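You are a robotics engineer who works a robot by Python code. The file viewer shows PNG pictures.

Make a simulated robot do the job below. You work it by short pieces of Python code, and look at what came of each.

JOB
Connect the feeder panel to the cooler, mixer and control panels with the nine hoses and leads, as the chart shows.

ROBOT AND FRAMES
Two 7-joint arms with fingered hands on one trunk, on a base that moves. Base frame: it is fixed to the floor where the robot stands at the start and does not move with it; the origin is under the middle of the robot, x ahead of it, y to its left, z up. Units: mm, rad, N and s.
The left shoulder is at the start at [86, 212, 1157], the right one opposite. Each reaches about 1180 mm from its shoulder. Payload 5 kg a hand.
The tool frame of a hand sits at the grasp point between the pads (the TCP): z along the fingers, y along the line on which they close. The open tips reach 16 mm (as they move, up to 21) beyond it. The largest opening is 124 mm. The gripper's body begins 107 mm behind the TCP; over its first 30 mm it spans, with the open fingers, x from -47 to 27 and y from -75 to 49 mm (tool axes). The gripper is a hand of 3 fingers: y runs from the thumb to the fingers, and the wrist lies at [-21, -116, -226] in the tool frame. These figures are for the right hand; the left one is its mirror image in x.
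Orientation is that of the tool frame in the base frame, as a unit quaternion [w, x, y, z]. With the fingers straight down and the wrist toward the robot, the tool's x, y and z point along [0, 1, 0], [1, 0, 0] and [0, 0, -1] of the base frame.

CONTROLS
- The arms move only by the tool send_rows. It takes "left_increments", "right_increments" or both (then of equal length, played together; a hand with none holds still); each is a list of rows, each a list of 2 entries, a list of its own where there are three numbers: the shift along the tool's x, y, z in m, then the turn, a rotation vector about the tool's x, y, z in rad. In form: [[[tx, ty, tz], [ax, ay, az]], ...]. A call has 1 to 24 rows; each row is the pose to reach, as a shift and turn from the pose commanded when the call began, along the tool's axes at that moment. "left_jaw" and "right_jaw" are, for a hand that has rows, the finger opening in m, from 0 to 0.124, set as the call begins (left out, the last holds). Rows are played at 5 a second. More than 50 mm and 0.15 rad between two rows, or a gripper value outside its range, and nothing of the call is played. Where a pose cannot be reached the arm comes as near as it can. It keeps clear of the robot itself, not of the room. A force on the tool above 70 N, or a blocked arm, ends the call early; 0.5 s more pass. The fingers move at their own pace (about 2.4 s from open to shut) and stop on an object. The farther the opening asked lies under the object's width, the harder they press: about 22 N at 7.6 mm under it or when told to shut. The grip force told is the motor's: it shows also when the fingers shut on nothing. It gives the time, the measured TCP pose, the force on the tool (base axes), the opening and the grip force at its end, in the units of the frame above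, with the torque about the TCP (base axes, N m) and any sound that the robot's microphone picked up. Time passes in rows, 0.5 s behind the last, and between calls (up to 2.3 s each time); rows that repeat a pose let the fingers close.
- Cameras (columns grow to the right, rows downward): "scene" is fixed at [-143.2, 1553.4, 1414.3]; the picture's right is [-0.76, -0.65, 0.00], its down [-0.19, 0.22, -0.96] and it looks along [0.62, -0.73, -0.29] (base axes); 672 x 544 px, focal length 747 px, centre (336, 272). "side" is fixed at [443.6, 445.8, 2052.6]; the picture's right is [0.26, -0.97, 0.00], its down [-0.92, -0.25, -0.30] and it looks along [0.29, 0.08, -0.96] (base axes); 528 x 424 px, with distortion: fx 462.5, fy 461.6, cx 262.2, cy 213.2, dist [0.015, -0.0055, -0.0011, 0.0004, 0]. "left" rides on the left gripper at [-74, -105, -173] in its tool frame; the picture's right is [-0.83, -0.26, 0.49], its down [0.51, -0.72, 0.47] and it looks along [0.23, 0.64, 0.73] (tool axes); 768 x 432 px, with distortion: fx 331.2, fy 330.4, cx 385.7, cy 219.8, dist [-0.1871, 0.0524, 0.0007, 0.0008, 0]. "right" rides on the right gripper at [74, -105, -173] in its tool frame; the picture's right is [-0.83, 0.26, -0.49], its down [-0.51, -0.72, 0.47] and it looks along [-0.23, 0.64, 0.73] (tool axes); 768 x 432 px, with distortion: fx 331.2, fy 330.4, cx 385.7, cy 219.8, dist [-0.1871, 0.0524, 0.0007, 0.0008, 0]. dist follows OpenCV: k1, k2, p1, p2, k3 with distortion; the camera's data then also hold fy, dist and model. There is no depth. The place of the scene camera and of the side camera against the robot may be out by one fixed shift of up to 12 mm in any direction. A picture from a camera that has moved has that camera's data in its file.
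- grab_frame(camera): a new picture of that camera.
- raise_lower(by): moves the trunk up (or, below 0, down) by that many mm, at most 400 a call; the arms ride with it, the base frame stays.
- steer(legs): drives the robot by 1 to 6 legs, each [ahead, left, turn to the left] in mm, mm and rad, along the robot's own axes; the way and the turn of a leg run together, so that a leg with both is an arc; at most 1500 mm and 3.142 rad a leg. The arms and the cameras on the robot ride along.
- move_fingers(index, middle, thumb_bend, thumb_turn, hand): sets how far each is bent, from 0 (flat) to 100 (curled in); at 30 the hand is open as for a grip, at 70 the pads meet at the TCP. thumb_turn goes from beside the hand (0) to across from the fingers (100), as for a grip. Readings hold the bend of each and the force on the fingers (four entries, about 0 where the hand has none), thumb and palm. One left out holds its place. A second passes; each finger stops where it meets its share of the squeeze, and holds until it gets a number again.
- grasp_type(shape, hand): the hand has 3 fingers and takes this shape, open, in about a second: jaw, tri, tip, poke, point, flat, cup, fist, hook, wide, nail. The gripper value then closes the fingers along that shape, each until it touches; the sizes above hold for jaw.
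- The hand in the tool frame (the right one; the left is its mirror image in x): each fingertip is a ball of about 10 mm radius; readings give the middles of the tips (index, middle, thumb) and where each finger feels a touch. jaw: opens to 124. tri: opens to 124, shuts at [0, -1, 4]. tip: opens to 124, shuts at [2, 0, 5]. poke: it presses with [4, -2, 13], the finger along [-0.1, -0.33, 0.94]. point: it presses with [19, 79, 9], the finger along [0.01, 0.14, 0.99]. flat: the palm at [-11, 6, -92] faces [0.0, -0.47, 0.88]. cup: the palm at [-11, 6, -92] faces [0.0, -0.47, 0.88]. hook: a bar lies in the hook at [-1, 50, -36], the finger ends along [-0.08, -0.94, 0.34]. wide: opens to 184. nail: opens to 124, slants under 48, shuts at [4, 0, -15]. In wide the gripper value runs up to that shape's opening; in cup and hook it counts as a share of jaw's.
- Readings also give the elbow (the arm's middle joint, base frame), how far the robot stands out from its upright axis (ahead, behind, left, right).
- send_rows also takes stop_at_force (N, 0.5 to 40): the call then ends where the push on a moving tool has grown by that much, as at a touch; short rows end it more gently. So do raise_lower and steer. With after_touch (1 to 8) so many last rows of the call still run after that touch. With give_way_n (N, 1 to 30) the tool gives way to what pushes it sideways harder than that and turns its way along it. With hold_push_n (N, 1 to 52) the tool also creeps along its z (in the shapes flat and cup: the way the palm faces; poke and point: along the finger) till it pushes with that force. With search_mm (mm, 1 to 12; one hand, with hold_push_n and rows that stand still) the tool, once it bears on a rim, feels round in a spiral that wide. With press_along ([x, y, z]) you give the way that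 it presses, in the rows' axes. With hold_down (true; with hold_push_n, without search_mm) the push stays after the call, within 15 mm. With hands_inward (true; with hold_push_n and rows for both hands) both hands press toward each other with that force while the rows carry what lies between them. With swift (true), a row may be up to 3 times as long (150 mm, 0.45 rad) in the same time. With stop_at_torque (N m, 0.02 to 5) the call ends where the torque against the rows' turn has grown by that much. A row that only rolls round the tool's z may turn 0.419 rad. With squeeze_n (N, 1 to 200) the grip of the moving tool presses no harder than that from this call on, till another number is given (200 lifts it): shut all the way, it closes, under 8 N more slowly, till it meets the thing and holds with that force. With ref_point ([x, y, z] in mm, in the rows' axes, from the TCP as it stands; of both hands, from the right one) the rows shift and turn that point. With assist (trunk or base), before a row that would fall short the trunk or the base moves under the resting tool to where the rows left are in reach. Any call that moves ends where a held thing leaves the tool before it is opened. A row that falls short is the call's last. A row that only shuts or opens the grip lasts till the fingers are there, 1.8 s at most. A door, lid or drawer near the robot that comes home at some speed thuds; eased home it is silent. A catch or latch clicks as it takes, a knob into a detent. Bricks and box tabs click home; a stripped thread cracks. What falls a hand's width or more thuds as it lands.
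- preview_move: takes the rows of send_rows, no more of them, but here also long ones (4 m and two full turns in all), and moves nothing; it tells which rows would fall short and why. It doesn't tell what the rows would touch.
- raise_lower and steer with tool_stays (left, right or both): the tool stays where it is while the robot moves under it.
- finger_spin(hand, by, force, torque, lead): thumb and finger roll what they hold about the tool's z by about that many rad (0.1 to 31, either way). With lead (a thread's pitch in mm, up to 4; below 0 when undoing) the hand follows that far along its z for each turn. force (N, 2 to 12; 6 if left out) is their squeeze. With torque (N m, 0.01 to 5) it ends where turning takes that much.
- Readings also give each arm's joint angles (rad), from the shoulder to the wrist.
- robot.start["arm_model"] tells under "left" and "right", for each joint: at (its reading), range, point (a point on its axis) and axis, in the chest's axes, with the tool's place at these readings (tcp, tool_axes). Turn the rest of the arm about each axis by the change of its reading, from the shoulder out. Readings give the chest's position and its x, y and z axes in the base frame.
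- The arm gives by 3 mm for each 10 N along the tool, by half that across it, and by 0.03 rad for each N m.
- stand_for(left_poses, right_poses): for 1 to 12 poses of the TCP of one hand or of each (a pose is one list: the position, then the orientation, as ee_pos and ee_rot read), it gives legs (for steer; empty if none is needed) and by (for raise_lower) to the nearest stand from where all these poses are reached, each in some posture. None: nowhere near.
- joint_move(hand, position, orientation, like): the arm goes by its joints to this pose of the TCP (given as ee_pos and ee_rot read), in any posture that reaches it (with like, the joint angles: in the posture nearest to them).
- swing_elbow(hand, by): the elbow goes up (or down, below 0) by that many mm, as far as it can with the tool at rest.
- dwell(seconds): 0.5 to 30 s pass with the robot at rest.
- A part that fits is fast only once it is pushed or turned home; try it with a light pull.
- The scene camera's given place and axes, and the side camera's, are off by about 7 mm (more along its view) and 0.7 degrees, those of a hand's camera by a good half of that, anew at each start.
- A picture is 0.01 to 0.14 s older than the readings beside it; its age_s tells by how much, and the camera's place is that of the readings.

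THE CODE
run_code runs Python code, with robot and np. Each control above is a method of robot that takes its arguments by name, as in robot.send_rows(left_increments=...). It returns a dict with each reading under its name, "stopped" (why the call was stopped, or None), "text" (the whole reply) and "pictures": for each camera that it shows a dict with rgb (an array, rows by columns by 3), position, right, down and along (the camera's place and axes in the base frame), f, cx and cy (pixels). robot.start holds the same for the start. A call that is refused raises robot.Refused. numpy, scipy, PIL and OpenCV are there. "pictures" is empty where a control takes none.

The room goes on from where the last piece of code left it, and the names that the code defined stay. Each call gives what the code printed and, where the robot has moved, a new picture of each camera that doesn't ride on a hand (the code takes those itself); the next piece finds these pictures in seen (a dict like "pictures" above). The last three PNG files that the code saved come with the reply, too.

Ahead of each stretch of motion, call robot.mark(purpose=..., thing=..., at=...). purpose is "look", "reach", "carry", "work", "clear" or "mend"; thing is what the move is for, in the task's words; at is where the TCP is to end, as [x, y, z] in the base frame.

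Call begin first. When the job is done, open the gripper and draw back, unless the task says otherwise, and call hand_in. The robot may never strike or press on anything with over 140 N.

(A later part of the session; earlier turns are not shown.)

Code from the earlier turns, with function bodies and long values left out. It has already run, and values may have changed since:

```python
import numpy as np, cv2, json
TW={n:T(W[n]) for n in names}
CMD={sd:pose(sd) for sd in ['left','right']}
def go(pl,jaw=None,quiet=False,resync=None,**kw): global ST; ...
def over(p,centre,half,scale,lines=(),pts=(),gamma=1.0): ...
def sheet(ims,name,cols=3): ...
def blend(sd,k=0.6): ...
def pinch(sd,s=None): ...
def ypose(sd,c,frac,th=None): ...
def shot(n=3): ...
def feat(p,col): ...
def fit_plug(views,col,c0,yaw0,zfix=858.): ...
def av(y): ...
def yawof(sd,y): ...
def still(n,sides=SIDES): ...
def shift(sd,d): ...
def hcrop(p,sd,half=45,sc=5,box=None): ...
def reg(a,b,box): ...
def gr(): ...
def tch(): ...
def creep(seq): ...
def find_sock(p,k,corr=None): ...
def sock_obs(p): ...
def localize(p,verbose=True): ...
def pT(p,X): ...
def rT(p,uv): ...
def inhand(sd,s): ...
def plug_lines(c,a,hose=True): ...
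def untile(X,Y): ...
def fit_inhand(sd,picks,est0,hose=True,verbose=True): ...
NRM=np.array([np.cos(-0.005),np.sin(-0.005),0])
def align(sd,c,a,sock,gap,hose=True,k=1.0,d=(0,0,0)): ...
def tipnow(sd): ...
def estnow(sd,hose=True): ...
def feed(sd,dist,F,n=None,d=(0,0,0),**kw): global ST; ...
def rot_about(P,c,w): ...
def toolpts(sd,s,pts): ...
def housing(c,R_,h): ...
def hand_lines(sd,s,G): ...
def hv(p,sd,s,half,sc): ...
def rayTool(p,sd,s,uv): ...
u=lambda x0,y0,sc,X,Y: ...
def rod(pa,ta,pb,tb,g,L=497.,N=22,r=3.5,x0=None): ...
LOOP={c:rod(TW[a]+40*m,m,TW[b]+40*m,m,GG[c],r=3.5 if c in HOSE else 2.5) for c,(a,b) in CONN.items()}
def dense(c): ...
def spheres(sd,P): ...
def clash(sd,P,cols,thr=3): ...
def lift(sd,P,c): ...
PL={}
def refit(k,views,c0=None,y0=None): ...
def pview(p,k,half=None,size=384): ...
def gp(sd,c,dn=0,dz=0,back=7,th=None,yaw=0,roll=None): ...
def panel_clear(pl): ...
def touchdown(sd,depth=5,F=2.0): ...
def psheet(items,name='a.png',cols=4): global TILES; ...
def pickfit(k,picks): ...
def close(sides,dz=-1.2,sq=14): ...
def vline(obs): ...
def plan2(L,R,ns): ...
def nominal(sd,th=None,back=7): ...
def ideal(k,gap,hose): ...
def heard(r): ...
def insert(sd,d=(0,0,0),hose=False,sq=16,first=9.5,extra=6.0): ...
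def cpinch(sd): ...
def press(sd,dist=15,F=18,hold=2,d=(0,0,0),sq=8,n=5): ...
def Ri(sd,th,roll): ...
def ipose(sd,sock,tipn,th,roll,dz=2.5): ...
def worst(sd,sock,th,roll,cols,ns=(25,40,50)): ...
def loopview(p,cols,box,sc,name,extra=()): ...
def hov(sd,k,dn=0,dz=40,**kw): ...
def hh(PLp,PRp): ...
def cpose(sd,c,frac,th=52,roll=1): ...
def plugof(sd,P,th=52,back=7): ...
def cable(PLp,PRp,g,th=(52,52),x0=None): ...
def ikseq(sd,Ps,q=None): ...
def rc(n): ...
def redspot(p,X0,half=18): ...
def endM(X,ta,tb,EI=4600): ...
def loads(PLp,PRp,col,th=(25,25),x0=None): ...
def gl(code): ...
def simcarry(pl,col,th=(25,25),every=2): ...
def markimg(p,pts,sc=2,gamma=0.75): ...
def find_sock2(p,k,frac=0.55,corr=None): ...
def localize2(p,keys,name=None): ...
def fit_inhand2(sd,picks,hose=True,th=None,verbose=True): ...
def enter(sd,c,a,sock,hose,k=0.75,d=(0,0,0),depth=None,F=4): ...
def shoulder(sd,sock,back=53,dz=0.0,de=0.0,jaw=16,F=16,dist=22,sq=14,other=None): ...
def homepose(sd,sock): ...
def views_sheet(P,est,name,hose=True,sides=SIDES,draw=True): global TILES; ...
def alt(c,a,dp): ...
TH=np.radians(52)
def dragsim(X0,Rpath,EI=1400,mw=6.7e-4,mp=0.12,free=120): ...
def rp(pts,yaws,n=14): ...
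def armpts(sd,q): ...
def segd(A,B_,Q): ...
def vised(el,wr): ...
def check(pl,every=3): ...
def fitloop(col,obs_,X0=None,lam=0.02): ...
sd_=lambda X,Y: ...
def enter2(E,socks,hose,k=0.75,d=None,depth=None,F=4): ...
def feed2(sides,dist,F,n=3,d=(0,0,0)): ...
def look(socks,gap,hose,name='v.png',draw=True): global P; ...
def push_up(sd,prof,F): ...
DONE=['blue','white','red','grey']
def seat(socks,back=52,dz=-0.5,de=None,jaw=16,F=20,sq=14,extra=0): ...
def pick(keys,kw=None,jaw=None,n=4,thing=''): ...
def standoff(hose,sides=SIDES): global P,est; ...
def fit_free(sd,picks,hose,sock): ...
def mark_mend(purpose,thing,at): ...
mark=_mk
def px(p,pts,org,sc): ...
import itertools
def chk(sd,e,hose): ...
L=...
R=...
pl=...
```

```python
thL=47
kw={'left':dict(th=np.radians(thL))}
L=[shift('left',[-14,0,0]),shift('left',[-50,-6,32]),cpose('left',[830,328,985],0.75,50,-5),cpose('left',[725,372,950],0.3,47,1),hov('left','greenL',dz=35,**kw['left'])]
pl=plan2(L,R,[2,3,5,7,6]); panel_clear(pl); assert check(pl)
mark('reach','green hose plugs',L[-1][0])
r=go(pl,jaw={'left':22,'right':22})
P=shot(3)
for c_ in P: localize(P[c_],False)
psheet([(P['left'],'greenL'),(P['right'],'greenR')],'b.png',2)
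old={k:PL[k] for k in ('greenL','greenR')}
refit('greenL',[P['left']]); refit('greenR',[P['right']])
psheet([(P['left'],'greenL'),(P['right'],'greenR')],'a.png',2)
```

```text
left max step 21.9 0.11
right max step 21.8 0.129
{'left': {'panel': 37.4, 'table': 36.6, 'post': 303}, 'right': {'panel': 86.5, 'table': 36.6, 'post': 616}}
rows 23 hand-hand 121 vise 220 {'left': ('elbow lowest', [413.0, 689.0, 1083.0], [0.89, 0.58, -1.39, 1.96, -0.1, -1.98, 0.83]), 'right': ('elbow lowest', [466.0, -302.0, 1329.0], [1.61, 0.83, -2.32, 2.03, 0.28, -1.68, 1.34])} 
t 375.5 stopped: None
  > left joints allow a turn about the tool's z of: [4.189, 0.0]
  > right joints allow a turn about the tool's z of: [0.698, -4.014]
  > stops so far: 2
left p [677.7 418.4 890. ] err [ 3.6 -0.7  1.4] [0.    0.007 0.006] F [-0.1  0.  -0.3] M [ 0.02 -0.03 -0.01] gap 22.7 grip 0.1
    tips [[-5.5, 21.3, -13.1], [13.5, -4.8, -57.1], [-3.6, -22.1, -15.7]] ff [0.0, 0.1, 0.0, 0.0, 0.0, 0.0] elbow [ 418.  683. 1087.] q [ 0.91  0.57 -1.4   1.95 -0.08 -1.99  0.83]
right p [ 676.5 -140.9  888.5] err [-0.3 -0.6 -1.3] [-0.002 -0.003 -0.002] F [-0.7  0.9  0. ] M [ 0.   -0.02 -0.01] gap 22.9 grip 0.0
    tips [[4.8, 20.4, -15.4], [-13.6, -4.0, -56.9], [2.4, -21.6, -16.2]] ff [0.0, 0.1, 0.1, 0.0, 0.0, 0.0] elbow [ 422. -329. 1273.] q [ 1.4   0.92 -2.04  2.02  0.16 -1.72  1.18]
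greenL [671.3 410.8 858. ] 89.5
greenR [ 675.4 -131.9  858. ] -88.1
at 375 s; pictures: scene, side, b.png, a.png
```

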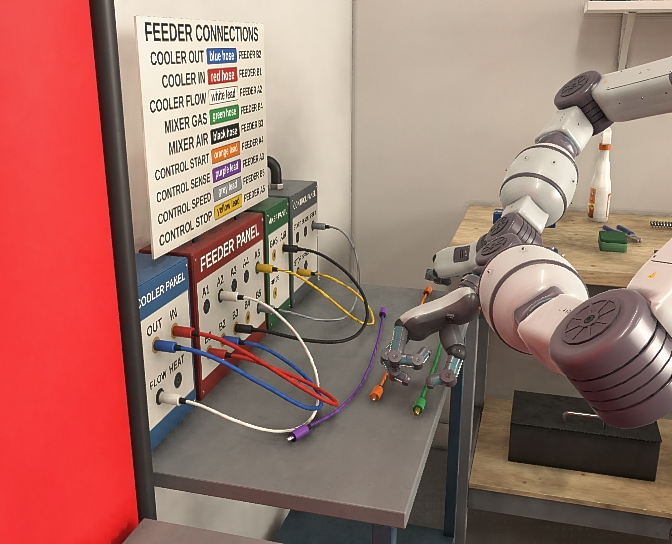

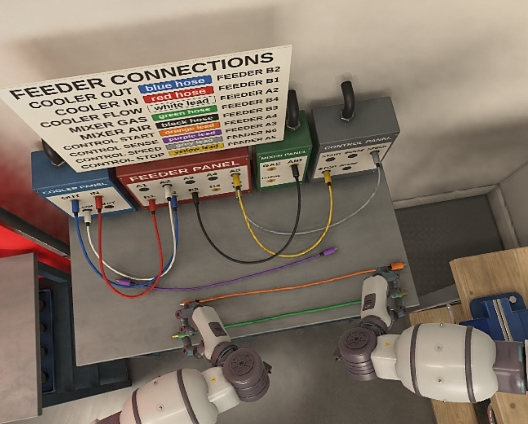

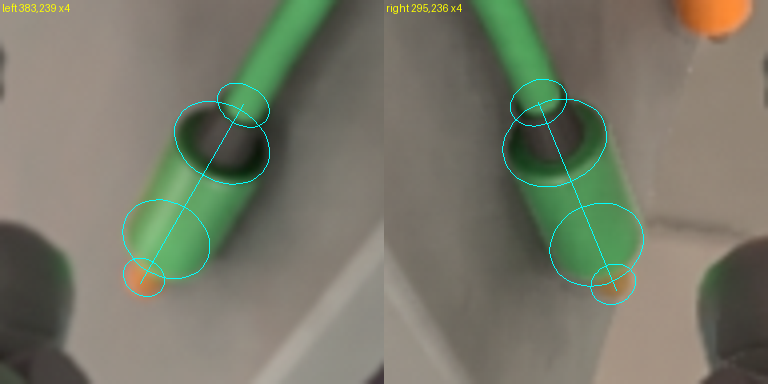

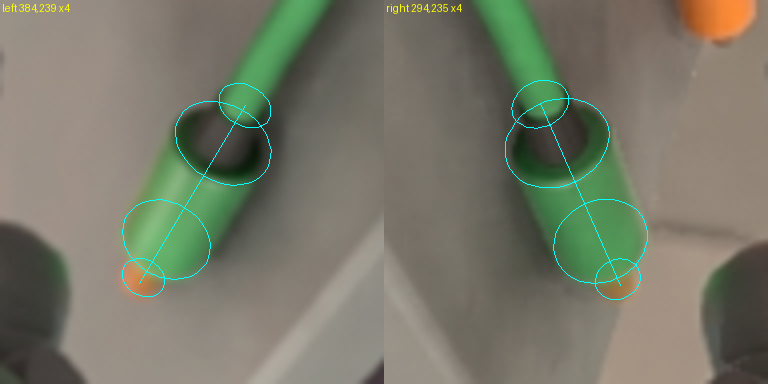

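```python
for k in old: PL[k]=((PL[k][0]*0.6+old[k][0]*0.4),(PL[k][1]+old[k][1])/2)
ok=pick({'left':'greenL','right':'greenR'},kw,jaw=22,thing='green hose plugs'); print(ok)
print(np.linalg.norm(pinch('left')-pinch('right')))
```

```text
None {'left': (array([673.1, 403.2, 862.6]), array([ 0.1,  0.2, -0.8])), 'right': (array([ 677. , -126.2,  861.7]), array([-0.1, -0.2, -0.1]))}
t 378.0 stopped: None
  > left joints allow a turn about the tool's z of: [4.189, -0.175]
  > right joints allow a turn about the tool's z of: [0.524, -4.189]
  > stops so far: 2
left p [674.5 418.4 853.3] err [1.  0.2 0.9] [-0.006 -0.005  0.002] F [1.2 2.9 5.5] M [-0.08 -0.06  0.01] gap 12.3 grip 14.4
    tips [[-5.5, 14.3, -16.6], [12.7, -4.5, -59.7], [-3.1, -15.8, -17.4]] ff [14.9, 0.0, 0.1, 0.0, 8.2, 0.1] elbow [ 407.  684. 1073.] q [ 0.87  0.57 -1.42  1.9  -0.12 -1.93  0.87]
right p [ 680.6 -140.3  854.4] err [ 3.5 -0.6  0.8] [ 0.001 -0.006 -0.003] F [ 3.2 -1.7  6.4] M [ 0.07 -0.07 -0.06] gap 12.0 grip 14.0
    tips [[6.0, 14.2, -15.1], [-12.9, -5.1, -60.0], [3.5, -16.2, -17.8]] ff [13.7, 0.1, 0.0, 0.0, 8.0, 0.0] elbow [ 428. -318. 1260.] q [ 1.36  0.89 -2.06  1.96  0.13 -1.68  1.21]
touch [[-6.3, 6.6, -9.0], None, [-3.2, -8.8, -13.4]] [[6.1, 6.8, -9.8], None, [2.9, -8.1, -13.9]]
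[array([672.7, 404.6, 860.5]), array([ 678.6, -125.9,  860.3])]
True
530.5684194338522
at 378 s; pictures: scene, side, b.png
```

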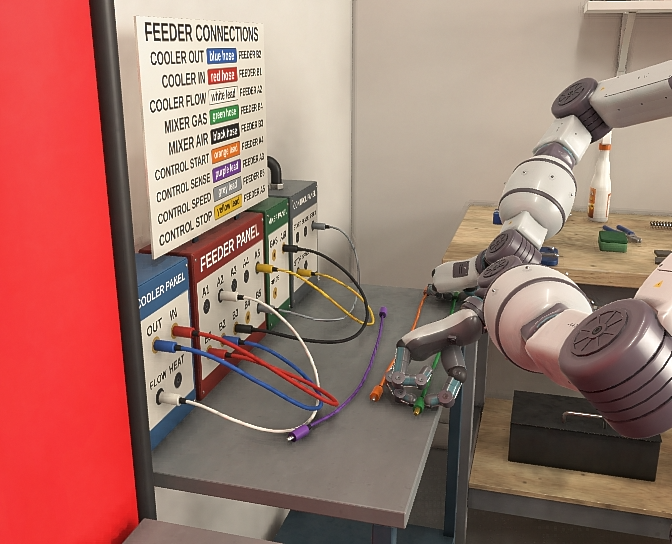

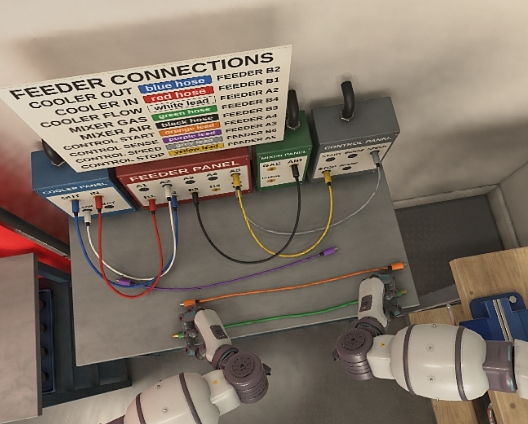

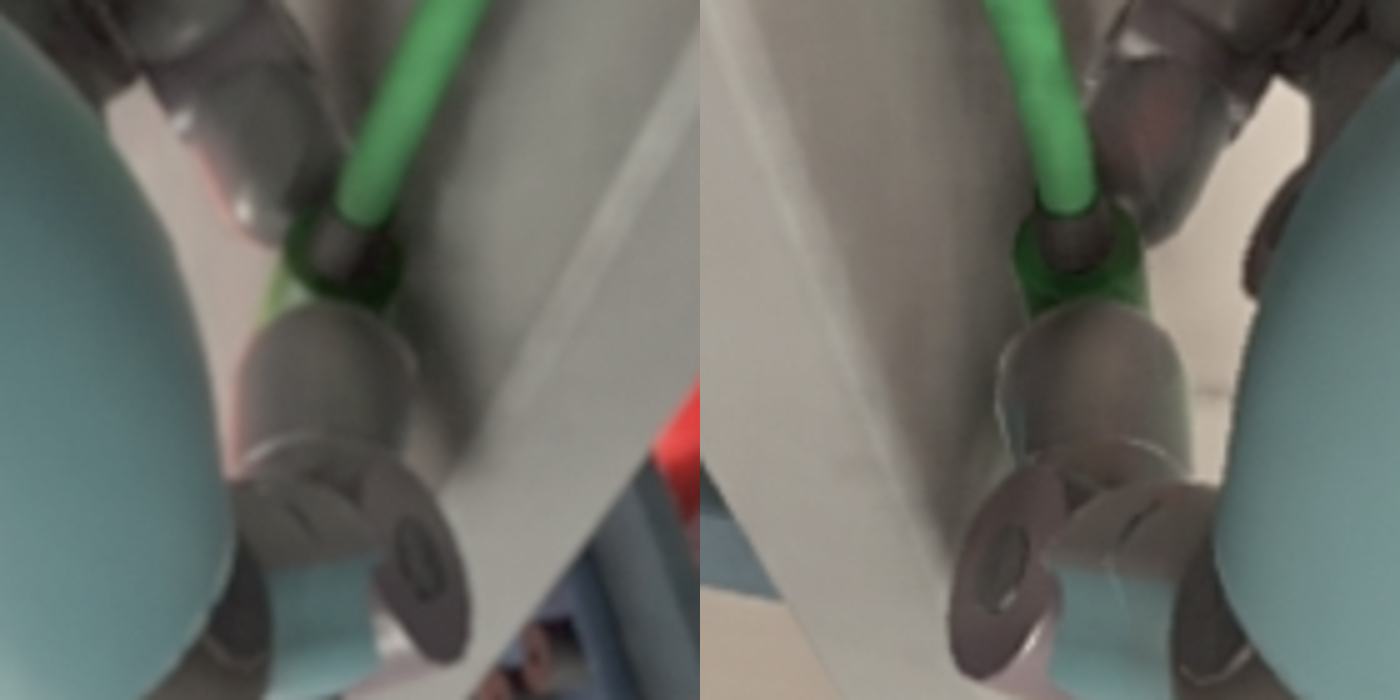

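```python
Lp=ipose('left','B4',60,thL,-10); out=[]
for n_,e_,z_,fr,th in itertools.product((780,830,880),(-40,10,60),(1040,1100),(0.35,0.55),(72,84)):
    Rp=cpose('right',[n_,e_,z_],fr,th,0)
    mm,X=loads(Lp,Rp,'green',(thL,52)); ln=np.linalg.norm(np.diff(X,axis=0),axis=1).sum()
    out.append((max(abs(mm[0][0]),abs(mm[1][0]))+0.15*abs(mm[0][1]),(n_,e_,z_,fr,th),mm,round(ln),X[X[:,2].argmin()].round().tolist(),hh(Lp,Rp)[0]))
out.sort(key=lambda x:x[0])
for o in out[:22]: print(o)
```

```text
(24.6, (830, -40, 1100, 0.55, 84), [(-20, 24), (-21, -8)], 497, [816.0, 228.0, 908.0], 216)
(24.75, (880, -40, 1100, 0.55, 84), [(-21, 25), (-20, 1)], 497, [819.0, 224.0, 907.0], 198)
(24.85, (780, -40, 1100, 0.35, 84), [(-21, 19), (-22, -3)], 497, [813.0, 235.0, 907.0], 226)
(26.65, (780, 10, 1100, 0.55, 84), [(-25, 11), (-24, -5)], 497, [790.0, 236.0, 900.0], 200)
(26.7, (830, -40, 1100, 0.35, 84), [(-24, 18), (-22, 8)], 497, [799.0, 218.0, 904.0], 201)
(27.2, (880, 10, 1100, 0.55, 72), [(-25, 8), (-26, 14)], 497, [811.0, 244.0, 904.0], 169)
(27.85, (880, -40, 1100, 0.35, 84), [(-25, 19), (-22, 16)], 497, [804.0, 211.0, 903.0], 185)
(27.9, (780, -40, 1100, 0.55, 84), [(-16, 26), (-24, -20)], 497, [815.0, 229.0, 912.0], 236)
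(28.3, (830, 10, 1100, 0.35, 72), [(-28, 2), (-27, 20)], 497, [808.0, 255.0, 901.0], 174)
(29.2, (830, 10, 1100, 0.55, 72), [(-24, 8), (-28, 5)], 497, [809.0, 248.0, 905.0], 182)
(29.25, (830, -40, 1040, 0.55, 72), [(-27, 15), (-27, -5)], 497, [780.0, 209.0, 891.0], 196)
(29.3, (880, 10, 1100, 0.35, 72), [(-29, 2), (-27, 29)], 497, [810.0, 250.0, 902.0], 158)
(29.35, (780, -40, 1040, 0.35, 72), [(-28, 9), (-27, 2)], 497, [775.0, 221.0, 890.0], 209)
(29.35, (830, 10, 1100, 0.55, 84), [(-28, 9), (-21, 7)], 497, [793.0, 233.0, 897.0], 178)
(29.45, (780, 10, 1100, 0.35, 72), [(-25, 3), (-29, 9)], 497, [807.0, 256.0, 903.0], 191)
(29.75, (780, 10, 1100, 0.35, 84), [(-29, 5), (-23, 10)], 497, [789.0, 242.0, 895.0], 191)
(30.0, (780, 60, 1100, 0.55, 72), [(-29, 0), (-30, 3)], 497, [785.0, 258.0, 898.0], 157)
(30.25, (880, -40, 1040, 0.55, 72), [(-28, 15), (-26, 5)], 497, [787.0, 202.0, 889.0], 180)
(30.35, (880, 10, 1100, 0.55, 84), [(-29, 9), (-20, 15)], 497, [796.0, 226.0, 896.0], 161)
(30.4, (880, -40, 1100, 0.35, 72), [(-21, 16), (-28, 17)], 497, [815.0, 232.0, 909.0], 195)
(30.55, (780, -40, 1040, 0.55, 72), [(-24, 17), (-28, -17)], 497, [777.0, 213.0, 896.0], 217)
(30.85, (780, -40, 1040, 0.55, 84), [(-28, 19), (-20, -16)], 497, [766.0, 192.0, 886.0], 215)
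at 378 s; pictures: none, as the robot has not moved
```

```python
blend('left',0.7); blend('right',0.7)
L=[cpose('left',[680,401,885],0.01,48,2),cpose('left',[705,396,930],0.06,55,2),cpose('left',[745,372,990],0.22,63,1),cpose('left',[815,320,1012],0.58,63,-2),cpose('left',[892,282,962],0.92,54,-8),ipose('left','B4',60,thL,-10)]
R=[cpose('right',[684,-123,887],0.0,55,2),cpose('right',[700,-119,937],0.04,64,2),cpose('right',[725,-112,1010],0.14,73,1),cpose('right',[760,-88,1080],0.30,81,0),cpose('right',[798,-40,1104],0.46,83,0),cpose('right',[815,-15,1105],0.52,83,0)]
pl=plan2(L,R,[2,3,4,5,5,5]); panel_clear(pl); print(check(pl)); simcarry(pl,'green',(thL,52))
```

```text
left max step 23.4 0.132
right max step 20.8 0.062
{'left': {'panel': 48.2, 'table': 12.9, 'post': 347, 'yellow': (7, 'mMCP', 100)}, 'right': {'panel': 167.4, 'table': 13.7, 'post': 686}}
rows 24 hand-hand 65 vise 180 {'left': ('elbow lowest', [412.0, 684.0, 1077.0], [1.64, 0.43, -2.12, 1.36, 0.82, -0.21, -0.26]), 'right': ('elbow lowest', [433.0, -316.0, 1262.0], [1.83, 0.85, -2.29, 2.12, -0.26, -1.4, 0.63])} 
True
0 [(-14, -8), (-13, 8)] low [655. 139. 853.] nmin 655.0 len 495.0 {} 114
2 [(-22, -2), (-20, 2)] low [680. 139. 853.] nmin 679.0 len 496.0 {} 94
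4 [(-21, 2), (-18, -1)] low [693. 138. 869.] nmin 693.0 len 497.0 {} 75
6 [(-21, 3), (-19, -2)] low [698. 134. 889.] nmin 697.0 len 497.0 {} 65
8 [(-23, 4), (-22, -2)] low [698. 128. 905.] nmin 697.0 len 497.0 {} 69
10 [(-25, 5), (-25, 1)] low [696. 143. 914.] nmin 695.0 len 497.0 {} 89
12 [(-26, 6), (-26, 4)] low [694. 137. 924.] nmin 692.0 len 497.0 {} 119
14 [(-26, 8), (-26, 6)] low [701. 161. 929.] nmin 693.0 len 497.0 {} 155
16 [(-25, 12), (-25, 8)] low [706. 166. 925.] nmin 697.0 len 497.0 {} 191
18 [(-25, 14), (-23, 7)] low [729. 194. 918.] nmin 706.0 len 497.0 {} 186
20 [(-25, 15), (-22, 4)] low [763. 218. 913.] nmin 718.0 len 497.0 {} 191
22 [(-24, 16), (-22, 1)] low [784. 223. 908.] nmin 730.0 len 497.0 {'black': 20} 199
23 [(-23, 16), (-23, -1)] low [794. 224. 905.] nmin 736.0 len 497.0 {'black': 15} 204
at 378 s; pictures: none, as the robot has not moved
```

```python
assert check(pl)
mark('carry','green hose to B4',L[-1][0])
r=go(pl); tch()
socks={'left':'B4'}
TH0=TH; TH=np.radians(thL)
standoff(True,['left'])
TH=TH0
```

```text
rows 24 hand-hand 65 vise 180 {'left': ('elbow lowest', [412.0, 684.0, 1077.0], [1.64, 0.43, -2.12, 1.36, 0.82, -0.21, -0.26]), 'right': ('elbow lowest', [433.0, -316.0, 1262.0], [1.83, 0.85, -2.29, 2.12, -0.26, -1.4, 0.63])} 
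t 384.0 stopped: None
  > left joints allow a turn about the tool's z of: [0.175, -4.363]
  > right joints allow a turn about the tool's z of: [3.665, -3.142]
  > stops so far: 2
left p [972.3 275.  916. ] err [ 1.2  0.2 -1. ] [-0.001 -0.002  0.002] F [ 0.   0.5 -0.3] M [-0.   -0.01  0.01] gap 7.0 grip 6.2
    tips [[-6.1, 13.1, -13.7], [12.2, -2.6, -71.1], [-2.8, -17.1, -16.5]] ff [6.8, 0.1, 0.0, 0.0, 6.2, 0.0] elbow [ 564.  631. 1338.] q [ 1.64  0.43 -2.12  1.36  0.79 -0.21 -0.24]
right p [ 828.   -23.5 1104.2] err [ 0.8  0.9 -3.1] [-0.001  0.007  0.003] F [-0.7  0.1 -0.4] M [-0.01 -0.02  0.01] gap 8.7 grip 6.6
    tips [[6.7, 14.0, -14.0], [-12.4, -3.0, -71.1], [2.7, -16.8, -17.0]] ff [5.7, 0.1, 0.1, 0.0, 5.6, 0.0] elbow [ 452. -320. 1366.] q [ 1.72  0.9  -2.14  2.12 -0.28 -1.37  0.54]
touch [[-4.9, 6.0, -13.5], None, [-4.2, -9.2, -13.2]] [[4.8, 6.9, -14.2], None, [5.6, -7.8, -15.3]]
scene ['HEAT', 'A1', 'A3', 'A4', 'B4', 'GAS', 'PURGE', 'START', 'SENSE'] shift [ 0.   0.1 -0.1] [-0.  0. -0.] res 0.21
side ['HEAT', 'A1', 'A3', 'A4', 'B4', 'GAS', 'PURGE', 'START', 'SENSE', 'SPARE'] shift [-0.1 -0.   0.1] [-0. -0.  0.] res 0.23
left ['A4'] shift [ 0.2  0.6 -0.6] [-0.001  0.001 -0.001] res 0.02
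right ['GAS', 'START', 'SENSE', 'SPARE'] shift [ 0.6 -0.4  0.5] [-0.003  0.002  0.002] res 0.12
{'left': (array([965.413, 275.667, 920.835]), array([1.   , 0.002, 0.002]))}
at 384 s; pictures: scene, side, v.png
```

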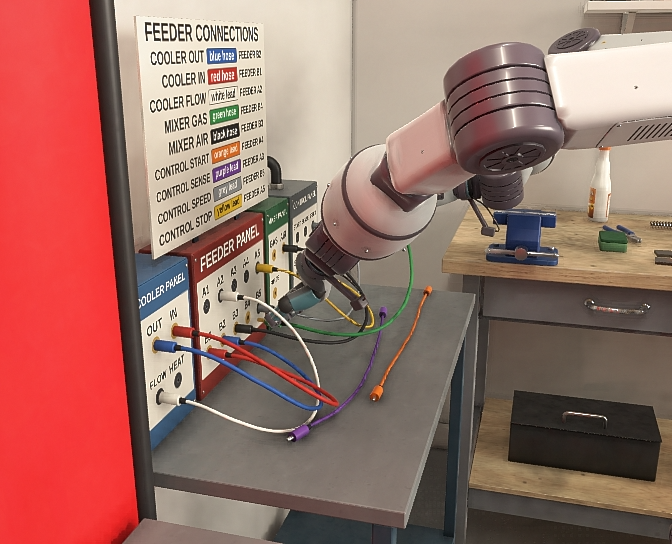

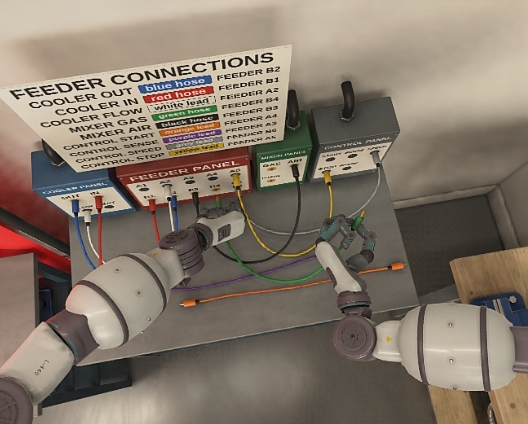

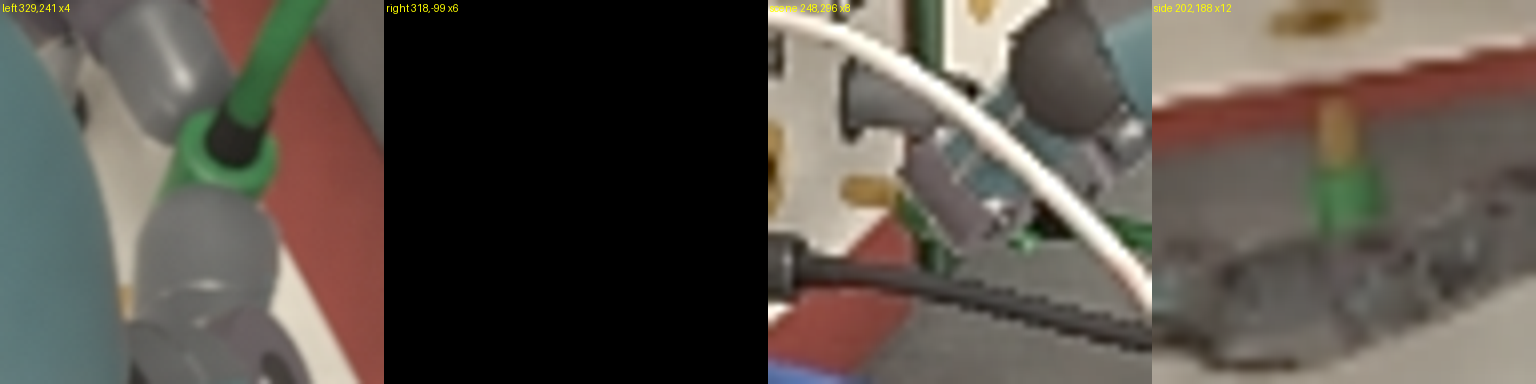

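```python
eL=fit_inhand2('left',[('rear',229,150),('sr',244,117),('tip',840,187),('front',903,197),('tip',1334,98),('front',1344,180)],True,th=np.radians(thL))
sheet(chk('left',eL,True),'a.png',3); print(TW['B4'])
```

```text
left hand shift [ 0.2  0.8 -0.8] c [967.6 276.3 919.1] yaw,pitch [-1.5  1.7] tip [998.9 275.5 920. ] res [-0.4  0.7  0.2 -0.5  0.3  0.2  1.3 -0.  -0.2  1.2 -0.4 -2.4  0.7  0.  -0.9 -0.5  0.3]
[1017.187  275.185  921.826]
at 384 s; pictures: a.png
```

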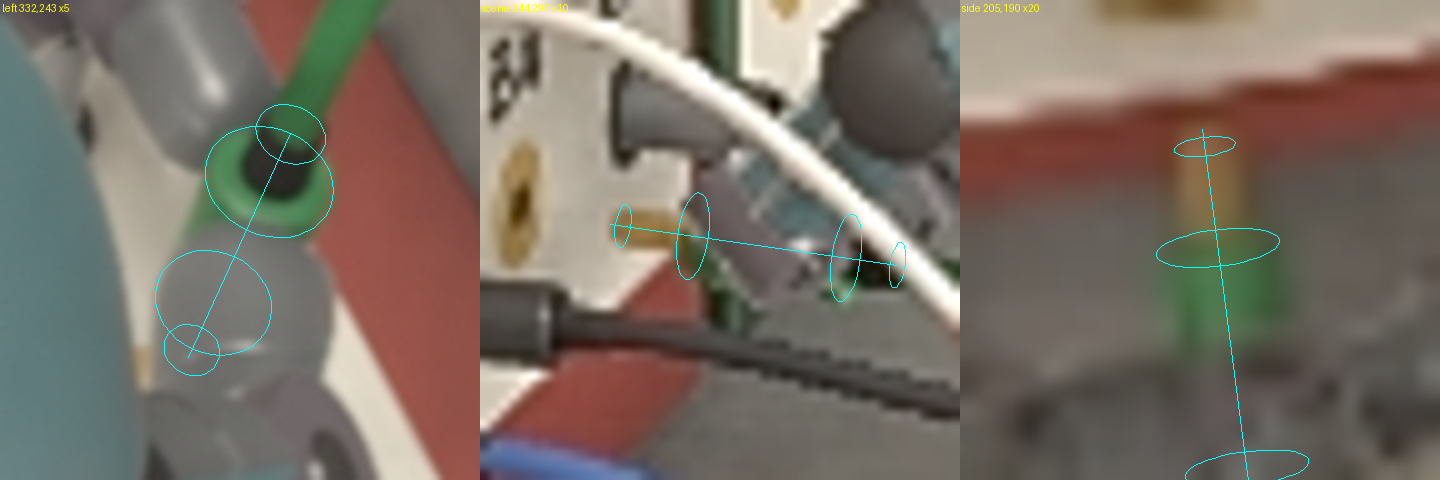

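```python
mark('work','green hose plug into B4',CMD['left'][0]+NRM*26)
ok=enter2({'left':eL},socks,True); print(ok)
look(socks,-6,True)
```

```text
t 385.7 stopped: None
  > left joints allow a turn about the tool's z of: [0.0, -4.189]
  > stops so far: 2
left p [996.  274.  918.5] err [-0.2  0.  -0.9] [ 0.001 -0.005 -0.001] F [-3.6 -0.7 -0.9] M [-0.02 -0.1  -0.1 ] gap 7.1 grip 10.3
    tips [[-6.1, 13.1, -13.7], [12.2, -2.6, -71.1], [-2.8, -17.1, -16.5]] ff [7.9, 0.1, 0.0, 0.0, 7.7, 0.0] elbow [ 576.  596. 1366.] q [ 1.71  0.35 -2.26  1.27  0.94 -0.12 -0.24]
left planned 25.2 went 23.8 touch [[-5.0, 5.7, -11.3], None, [-3.8, -9.9, -12.8]]
False
at 386 s; pictures: scene, side, v.png
```

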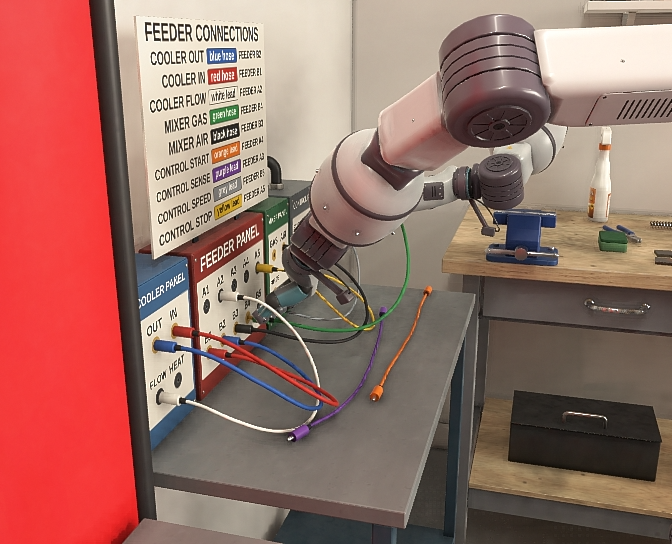

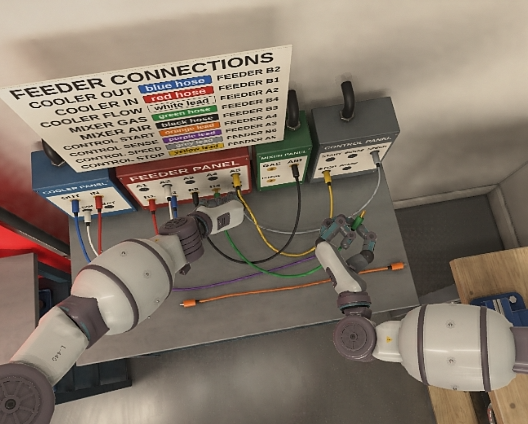

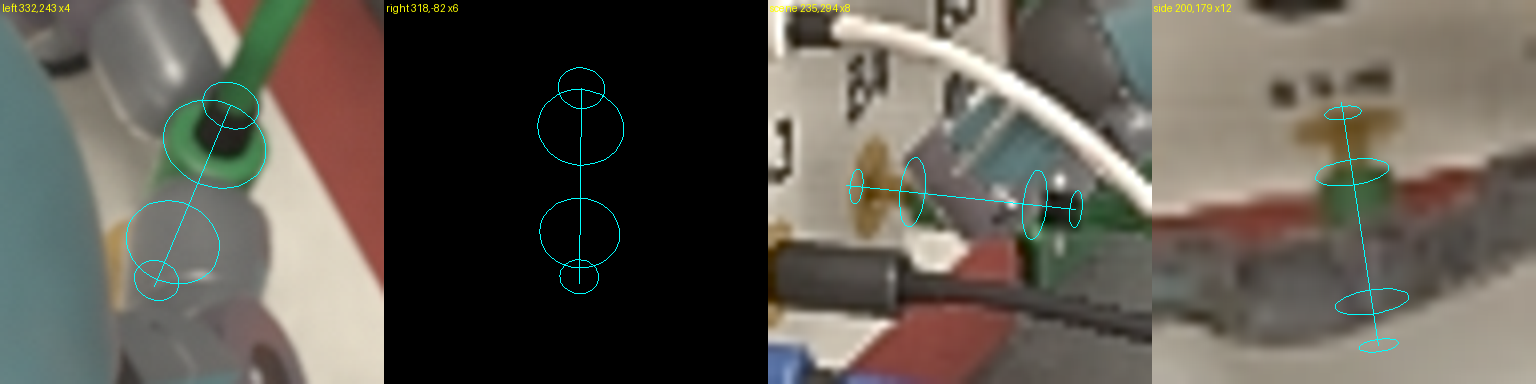

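```python
r=feed2(['left'],8,8,d=(0,0.3,0.4))
look(socks,-11,True)
```

```text
t 386.7 stopped: None
  > left joints allow a turn about the tool's z of: [0.0, 0.0]
  > stops so far: 2
left p [1001.9  273.3  919.5] err [-2.3 -1.  -0.3] [ 0.001 -0.005 -0.006] F [-7.9  1.4 -0.5] M [-0.04 -0.14 -0.09] gap 6.9 grip 13.9
    tips [[-6.1, 13.1, -13.7], [12.2, -2.6, -71.1], [-4.0, -17.6, -16.1]] ff [13.5, 0.0, 0.1, 0.0, 14.7, 0.0] elbow [ 579.  584. 1369.] q [ 1.72  0.32 -2.3   1.24  0.98 -0.08 -0.24]
left moved [ 5.9 -0.7  1. ] touch [[-4.7, 6.9, -11.1], None, [-2.3, -8.8, -8.8]]
[]
at 387 s; pictures: scene, side, v.png
```

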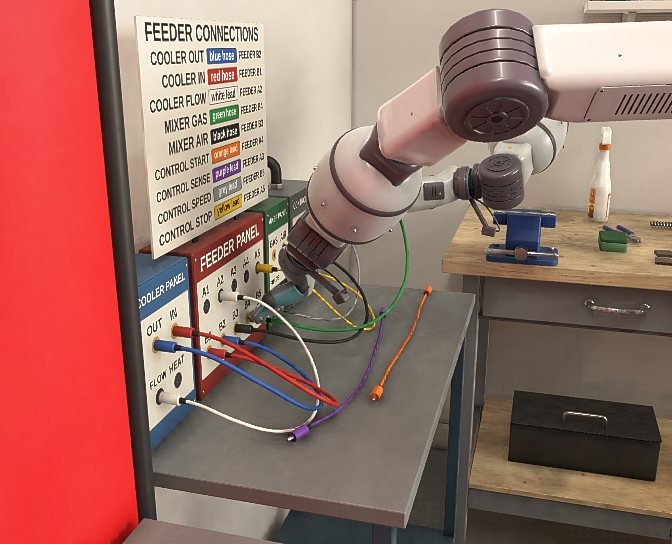

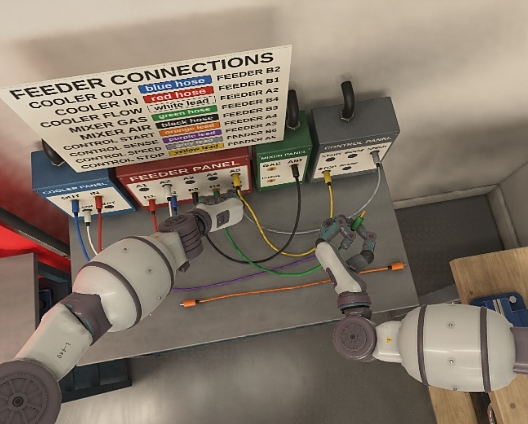

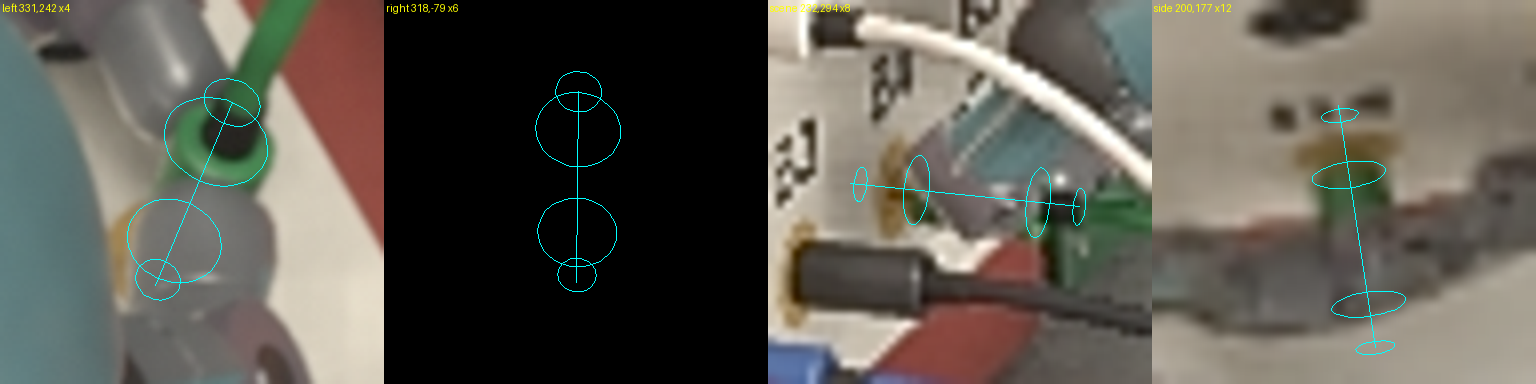

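```python
blend('left',0.4)
res=seat(socks,extra=3,de={'left':0.8}); print(res); tch()
look(socks,-16.3,True)
```

```text
left pinch [988.2 273.4 927. ] shift [-26.    0.8  -5.7]
t 392.0 stopped: stopped in row 7 (left hand): the force on the tool changed by as much as was asked; the commanded pose now lies on the row's line, as far along as the tool got
  > left joints allow a turn about the tool's z of: [0.0, -4.189]
  > heard: snap
  > stops so far: 2
  > stopped in row 7 (left hand): the force on the tool changed by as much as was asked; the commanded pose now lies on the row's line, as far along as the tool got
left p [988.  273.4 913.6] err [-15.3  -1.2  -4.4] [ 0.002 -0.002 -0.001] F [-11.2   1.6  -0.7] M [-0.04 -0.08 -0.06] gap 2.0 grip 14.6
    tips [[-5.9, 9.4, -15.2], [11.8, -3.1, -71.0], [-3.5, -13.1, -17.4]] ff [0.0, 0.0, 0.1, 0.1, 0.0, 0.0] elbow [ 574.  604. 1354.] q [ 1.69  0.37 -2.22  1.29  0.92 -0.14 -0.25]
left ['heard: snap'] [10.7 -2.   0.5]
{'left': True}
touch None [[5.3, 6.4, -14.1], None, [5.0, -8.2, -14.9]]
at 392 s; pictures: scene, side, v.png
```

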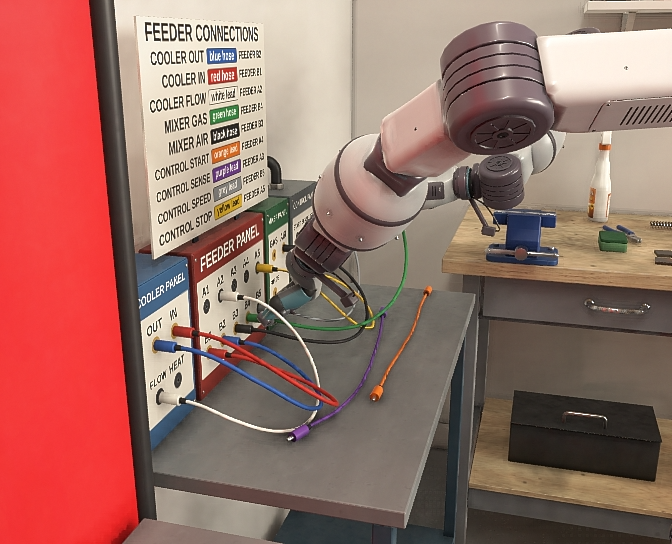

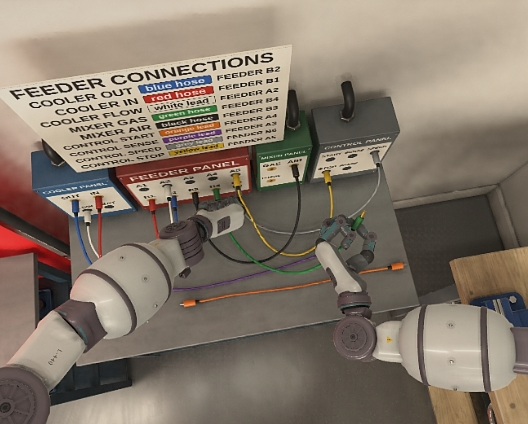

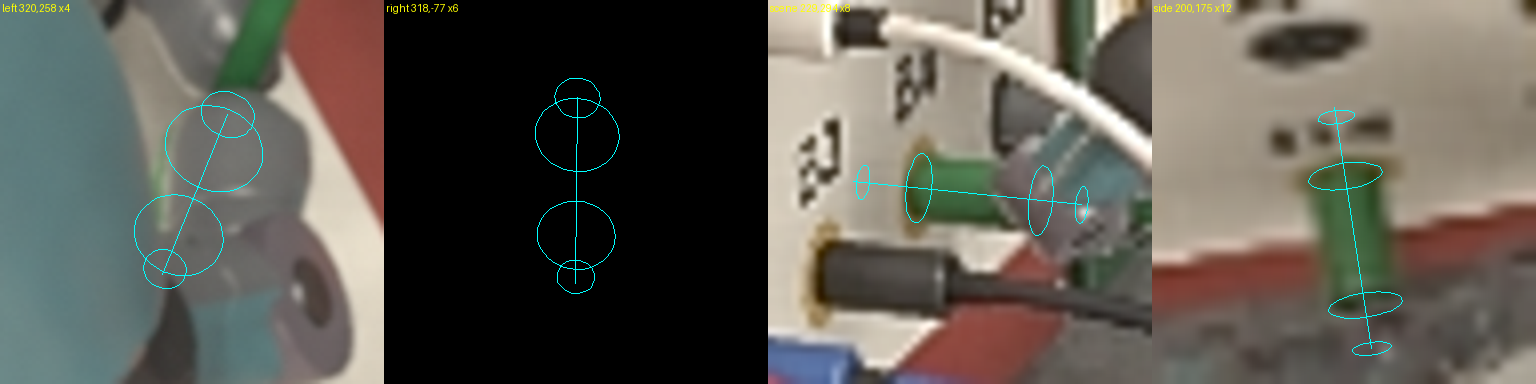

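```python
blend('left',0.8); blend('right',0.3)
L=[shift('left',[-14,0,0]),shift('left',[-48,8,28]),cpose('left',[900,296,990],1,49,-5),cpose('left',[896,298,1000],1,50,-3)]
R=[cpose('right',[818,-8,1104],0.54,83,0),cpose('right',[850,65,1085],0.75,74,-4),cpose('right',[912,122,1035],0.96,59,-10),ipose('right','GAS',60,52,-12)]
pl=plan2(L,R,[2,5,6,5]); panel_clear(pl); print(check(pl))
fx=ipose('left','B4',22,thL,0)
simcarry({'right':pl['right'],'left':[fx]*len(pl['left'])},'green',(thL,52))
```

```text
left max step 10.2 0.024
right max step 21.1 0.09
{'left': {'panel': 37.3, 'table': 57.3, 'post': 334, 'grey': (0, 'iPIP', 69), 'yellow': (11, 'mMCP', 96)}, 'right': {'panel': 49.5, 'table': 138.0, 'post': 546}}
rows 18 hand-hand 41 vise 284 {'left': ('elbow lowest', [508.0, 731.0, 1334.0], [1.61, 0.67, -1.92, 1.67, 0.6, -0.3, -0.17]), 'right': ('elbow lowest', [449.0, -321.0, 1368.0], [1.91, 0.54, -2.39, 1.53, 0.13, -0.14, 0.5])} 
True
0 [(-21, 17), (-25, -10)] low [849. 240. 907.] nmin 753.0 len 497.0 {'black': 14} 222
2 [(-23, 14), (-25, -8)] low [829. 231. 904.] nmin 751.0 len 497.0 {'black': 12} 210
4 [(-27, 8), (-27, -5)] low [827. 241. 897.] nmin 745.0 len 497.0 {'black': 6} 182
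6 [(-32, 3), (-28, -2)] low [806. 239. 891.] nmin 742.0 len 497.0 {'black': 2} 154
8 [(-35, -1), (-29, 0)] low [806. 244. 884.] nmin 743.0 len 497.0 {'black': 6} 126
10 [(-38, -4), (-29, 2)] low [807. 249. 877.] nmin 748.0 len 497.0 {'black': 11} 94
12 [(-40, -6), (-28, 5)] low [809. 251. 873.] nmin 754.0 len 497.0 {'black': 13} 68
14 [(-41, -8), (-28, 8)] low [809. 251. 872.] nmin 761.0 len 497.0 {'black': 15} 50
16 [(-41, -10), (-28, 11)] low [810. 250. 871.] nmin 768.0 len 497.0 {'black': 15} 34
17 [(-40, -10), (-28, 13)] low [811. 249. 871.] nmin 772.0 len 497.0 {'black': 15} 27
at 392 s; pictures: none, as the robot has not moved
```

```python
assert check(pl)
mark('carry','green hose plug to GAS',R[-1][0])
r=go(pl,jaw={'left':24}); tch()
socks={'right':'GAS'}
standoff(True,['right'])
```

```text
rows 18 hand-hand 41 vise 284 {'left': ('elbow lowest', [508.0, 731.0, 1334.0], [1.61, 0.67, -1.92, 1.67, 0.6, -0.3, -0.17]), 'right': ('elbow lowest', [449.0, -321.0, 1368.0], [1.91, 0.54, -2.39, 1.53, 0.13, -0.14, 0.5])} 
t 396.5 stopped: None
  > left joints allow a turn about the tool's z of: [0.349, -4.538]
  > right joints allow a turn about the tool's z of: [2.793, -0.175]
  > stops so far: 2
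left p [916.9 300.1 996.7] err [6.7 3.3 3.2] [0.002 0.008 0.004] F [-0.1 -0.3 -0.1] M [ 0.02 -0.01  0.  ] gap 24.6 grip 0.0
    tips [[-4.4, 21.4, -14.1], [13.2, -4.4, -57.7], [-1.8, -22.8, -17.1]] ff [0.0, 0.1, 0.0, 0.0, 0.0, 0.1] elbow [ 512.  730. 1344.] q [ 1.63  0.67 -1.94  1.66  0.64 -0.28 -0.18]
right p [970.2 131.1 994.9] err [-0.6  0.8 -3.3] [-0.003  0.005  0.002] F [0.5 0.1 0. ] M [ 0.   -0.02 -0.01] gap 8.2 grip 5.9
    tips [[6.3, 12.9, -15.0], [-12.4, -3.0, -71.1], [3.1, -17.3, -15.7]] ff [6.9, 0.0, 0.1, 0.0, 6.6, 0.0] elbow [ 544. -191. 1444.] q [ 1.91  0.53 -2.38  1.53  0.15 -0.14  0.48]
touch None [[4.0, 5.5, -11.5], None, [5.9, -10.0, -14.2]]
scene ['HEAT', 'A1', 'A3', 'A4', 'GAS', 'PURGE', 'START', 'SENSE'] shift [ 0.  0. -0.] [-0.  0.  0.] res 0.14
side ['HEAT', 'A1', 'A3', 'A4', 'GAS', 'START', 'SENSE', 'SPARE'] shift [-0.1 -0.   0.1] [-0.  0.  0.] res 0.16
left ['PURGE'] shift [ 0.1  0.3 -0.4] [-0.001  0.002  0.   ] res 0.03
{'right': (array([962.798, 130.359, 998.6  ]), array([ 1.   ,  0.002, -0.005]))}
at 396 s; pictures: scene, side, v.png
```

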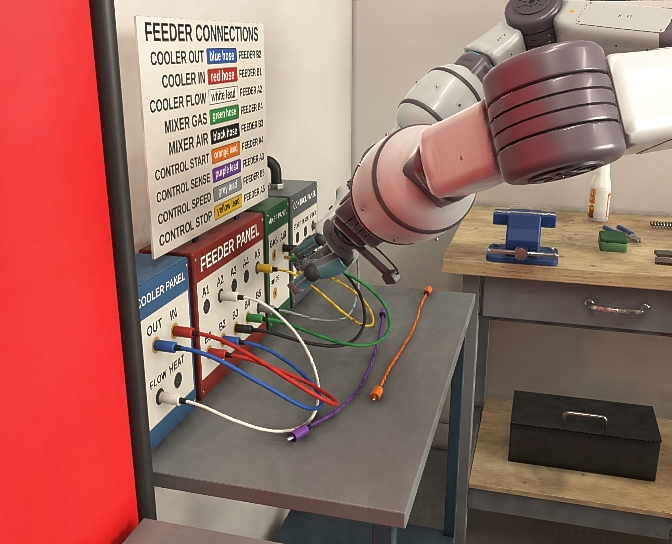

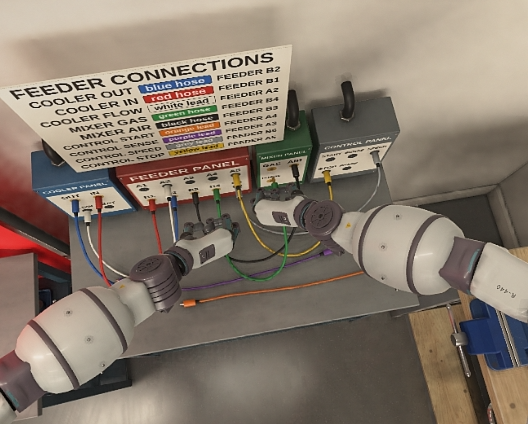

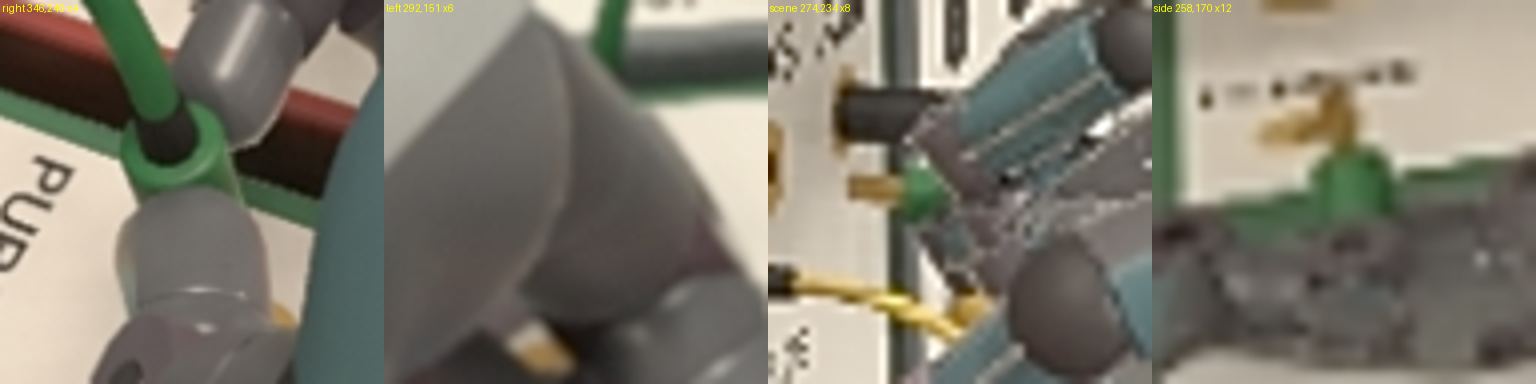

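```python
eR=fit_inhand2('right',[('rear',172,143),('sr',161,113),('tip',847,186),('front',907,191),('tip',1334,85),('front',1349,166)],True)
sheet(chk('right',eR,True)+[over(P['left'],eR[0]+eR[1]*20,30,8,plug_lines(*eR,True),gamma=0.75)],'a.png',4); print(TW['GAS'])
```

```text
right hand shift [0. 0. 0.] c [964.5 129.6 997.9] yaw,pitch [0.5 2.6] tip [995.7 129.8 999.3] res [ 0.3  1.5  0.1 -1.4  0.1 -0.3  1.   0.6 -0.4  0.7 -0.3 -1.4  0.6 -0.8 -0.8  0.1  0.5]
[1016.4    129.277 1001.82 ]
at 396 s; pictures: a.png
```

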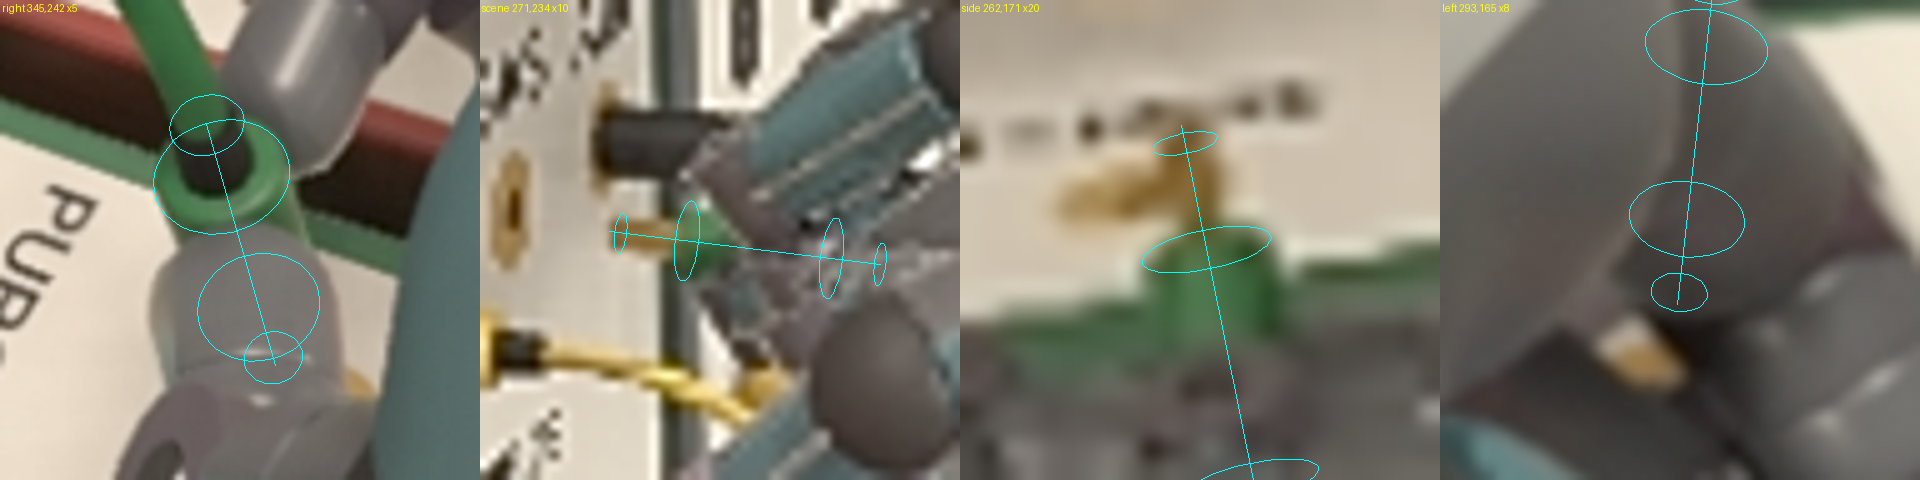

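```python
mark('work','green hose plug into GAS',CMD['right'][0]+NRM*27)
ok=enter2({'right':eR},socks,True,d={'right':(0,0,-0.5)}); print(ok)
look(socks,-6,True)
```

```text
t 398.2 stopped: None
  > right joints allow a turn about the tool's z of: [2.443, 0.0]
  > stops so far: 2
right p [996.7 130.  998.4] err [-1.6 -0.  -2.6] [-0.006  0.006 -0.001] F [-2.8 -1.6 -0.6] M [ 0.04 -0.01 -0.03] gap 8.8 grip 10.3
    tips [[6.3, 12.9, -15.0], [-12.4, -3.0, -71.1], [3.7, -16.2, -15.7]] ff [6.6, 0.0, 0.1, 0.1, 8.1, 0.0] elbow [ 559. -157. 1451.] q [ 1.93  0.46 -2.44  1.43  0.22 -0.06  0.51]
right planned 27.6 went 26.5 touch [[6.3, 6.1, -14.0], None, [4.7, -8.9, -11.9]]
False
at 398 s; pictures: scene, side, v.png
```

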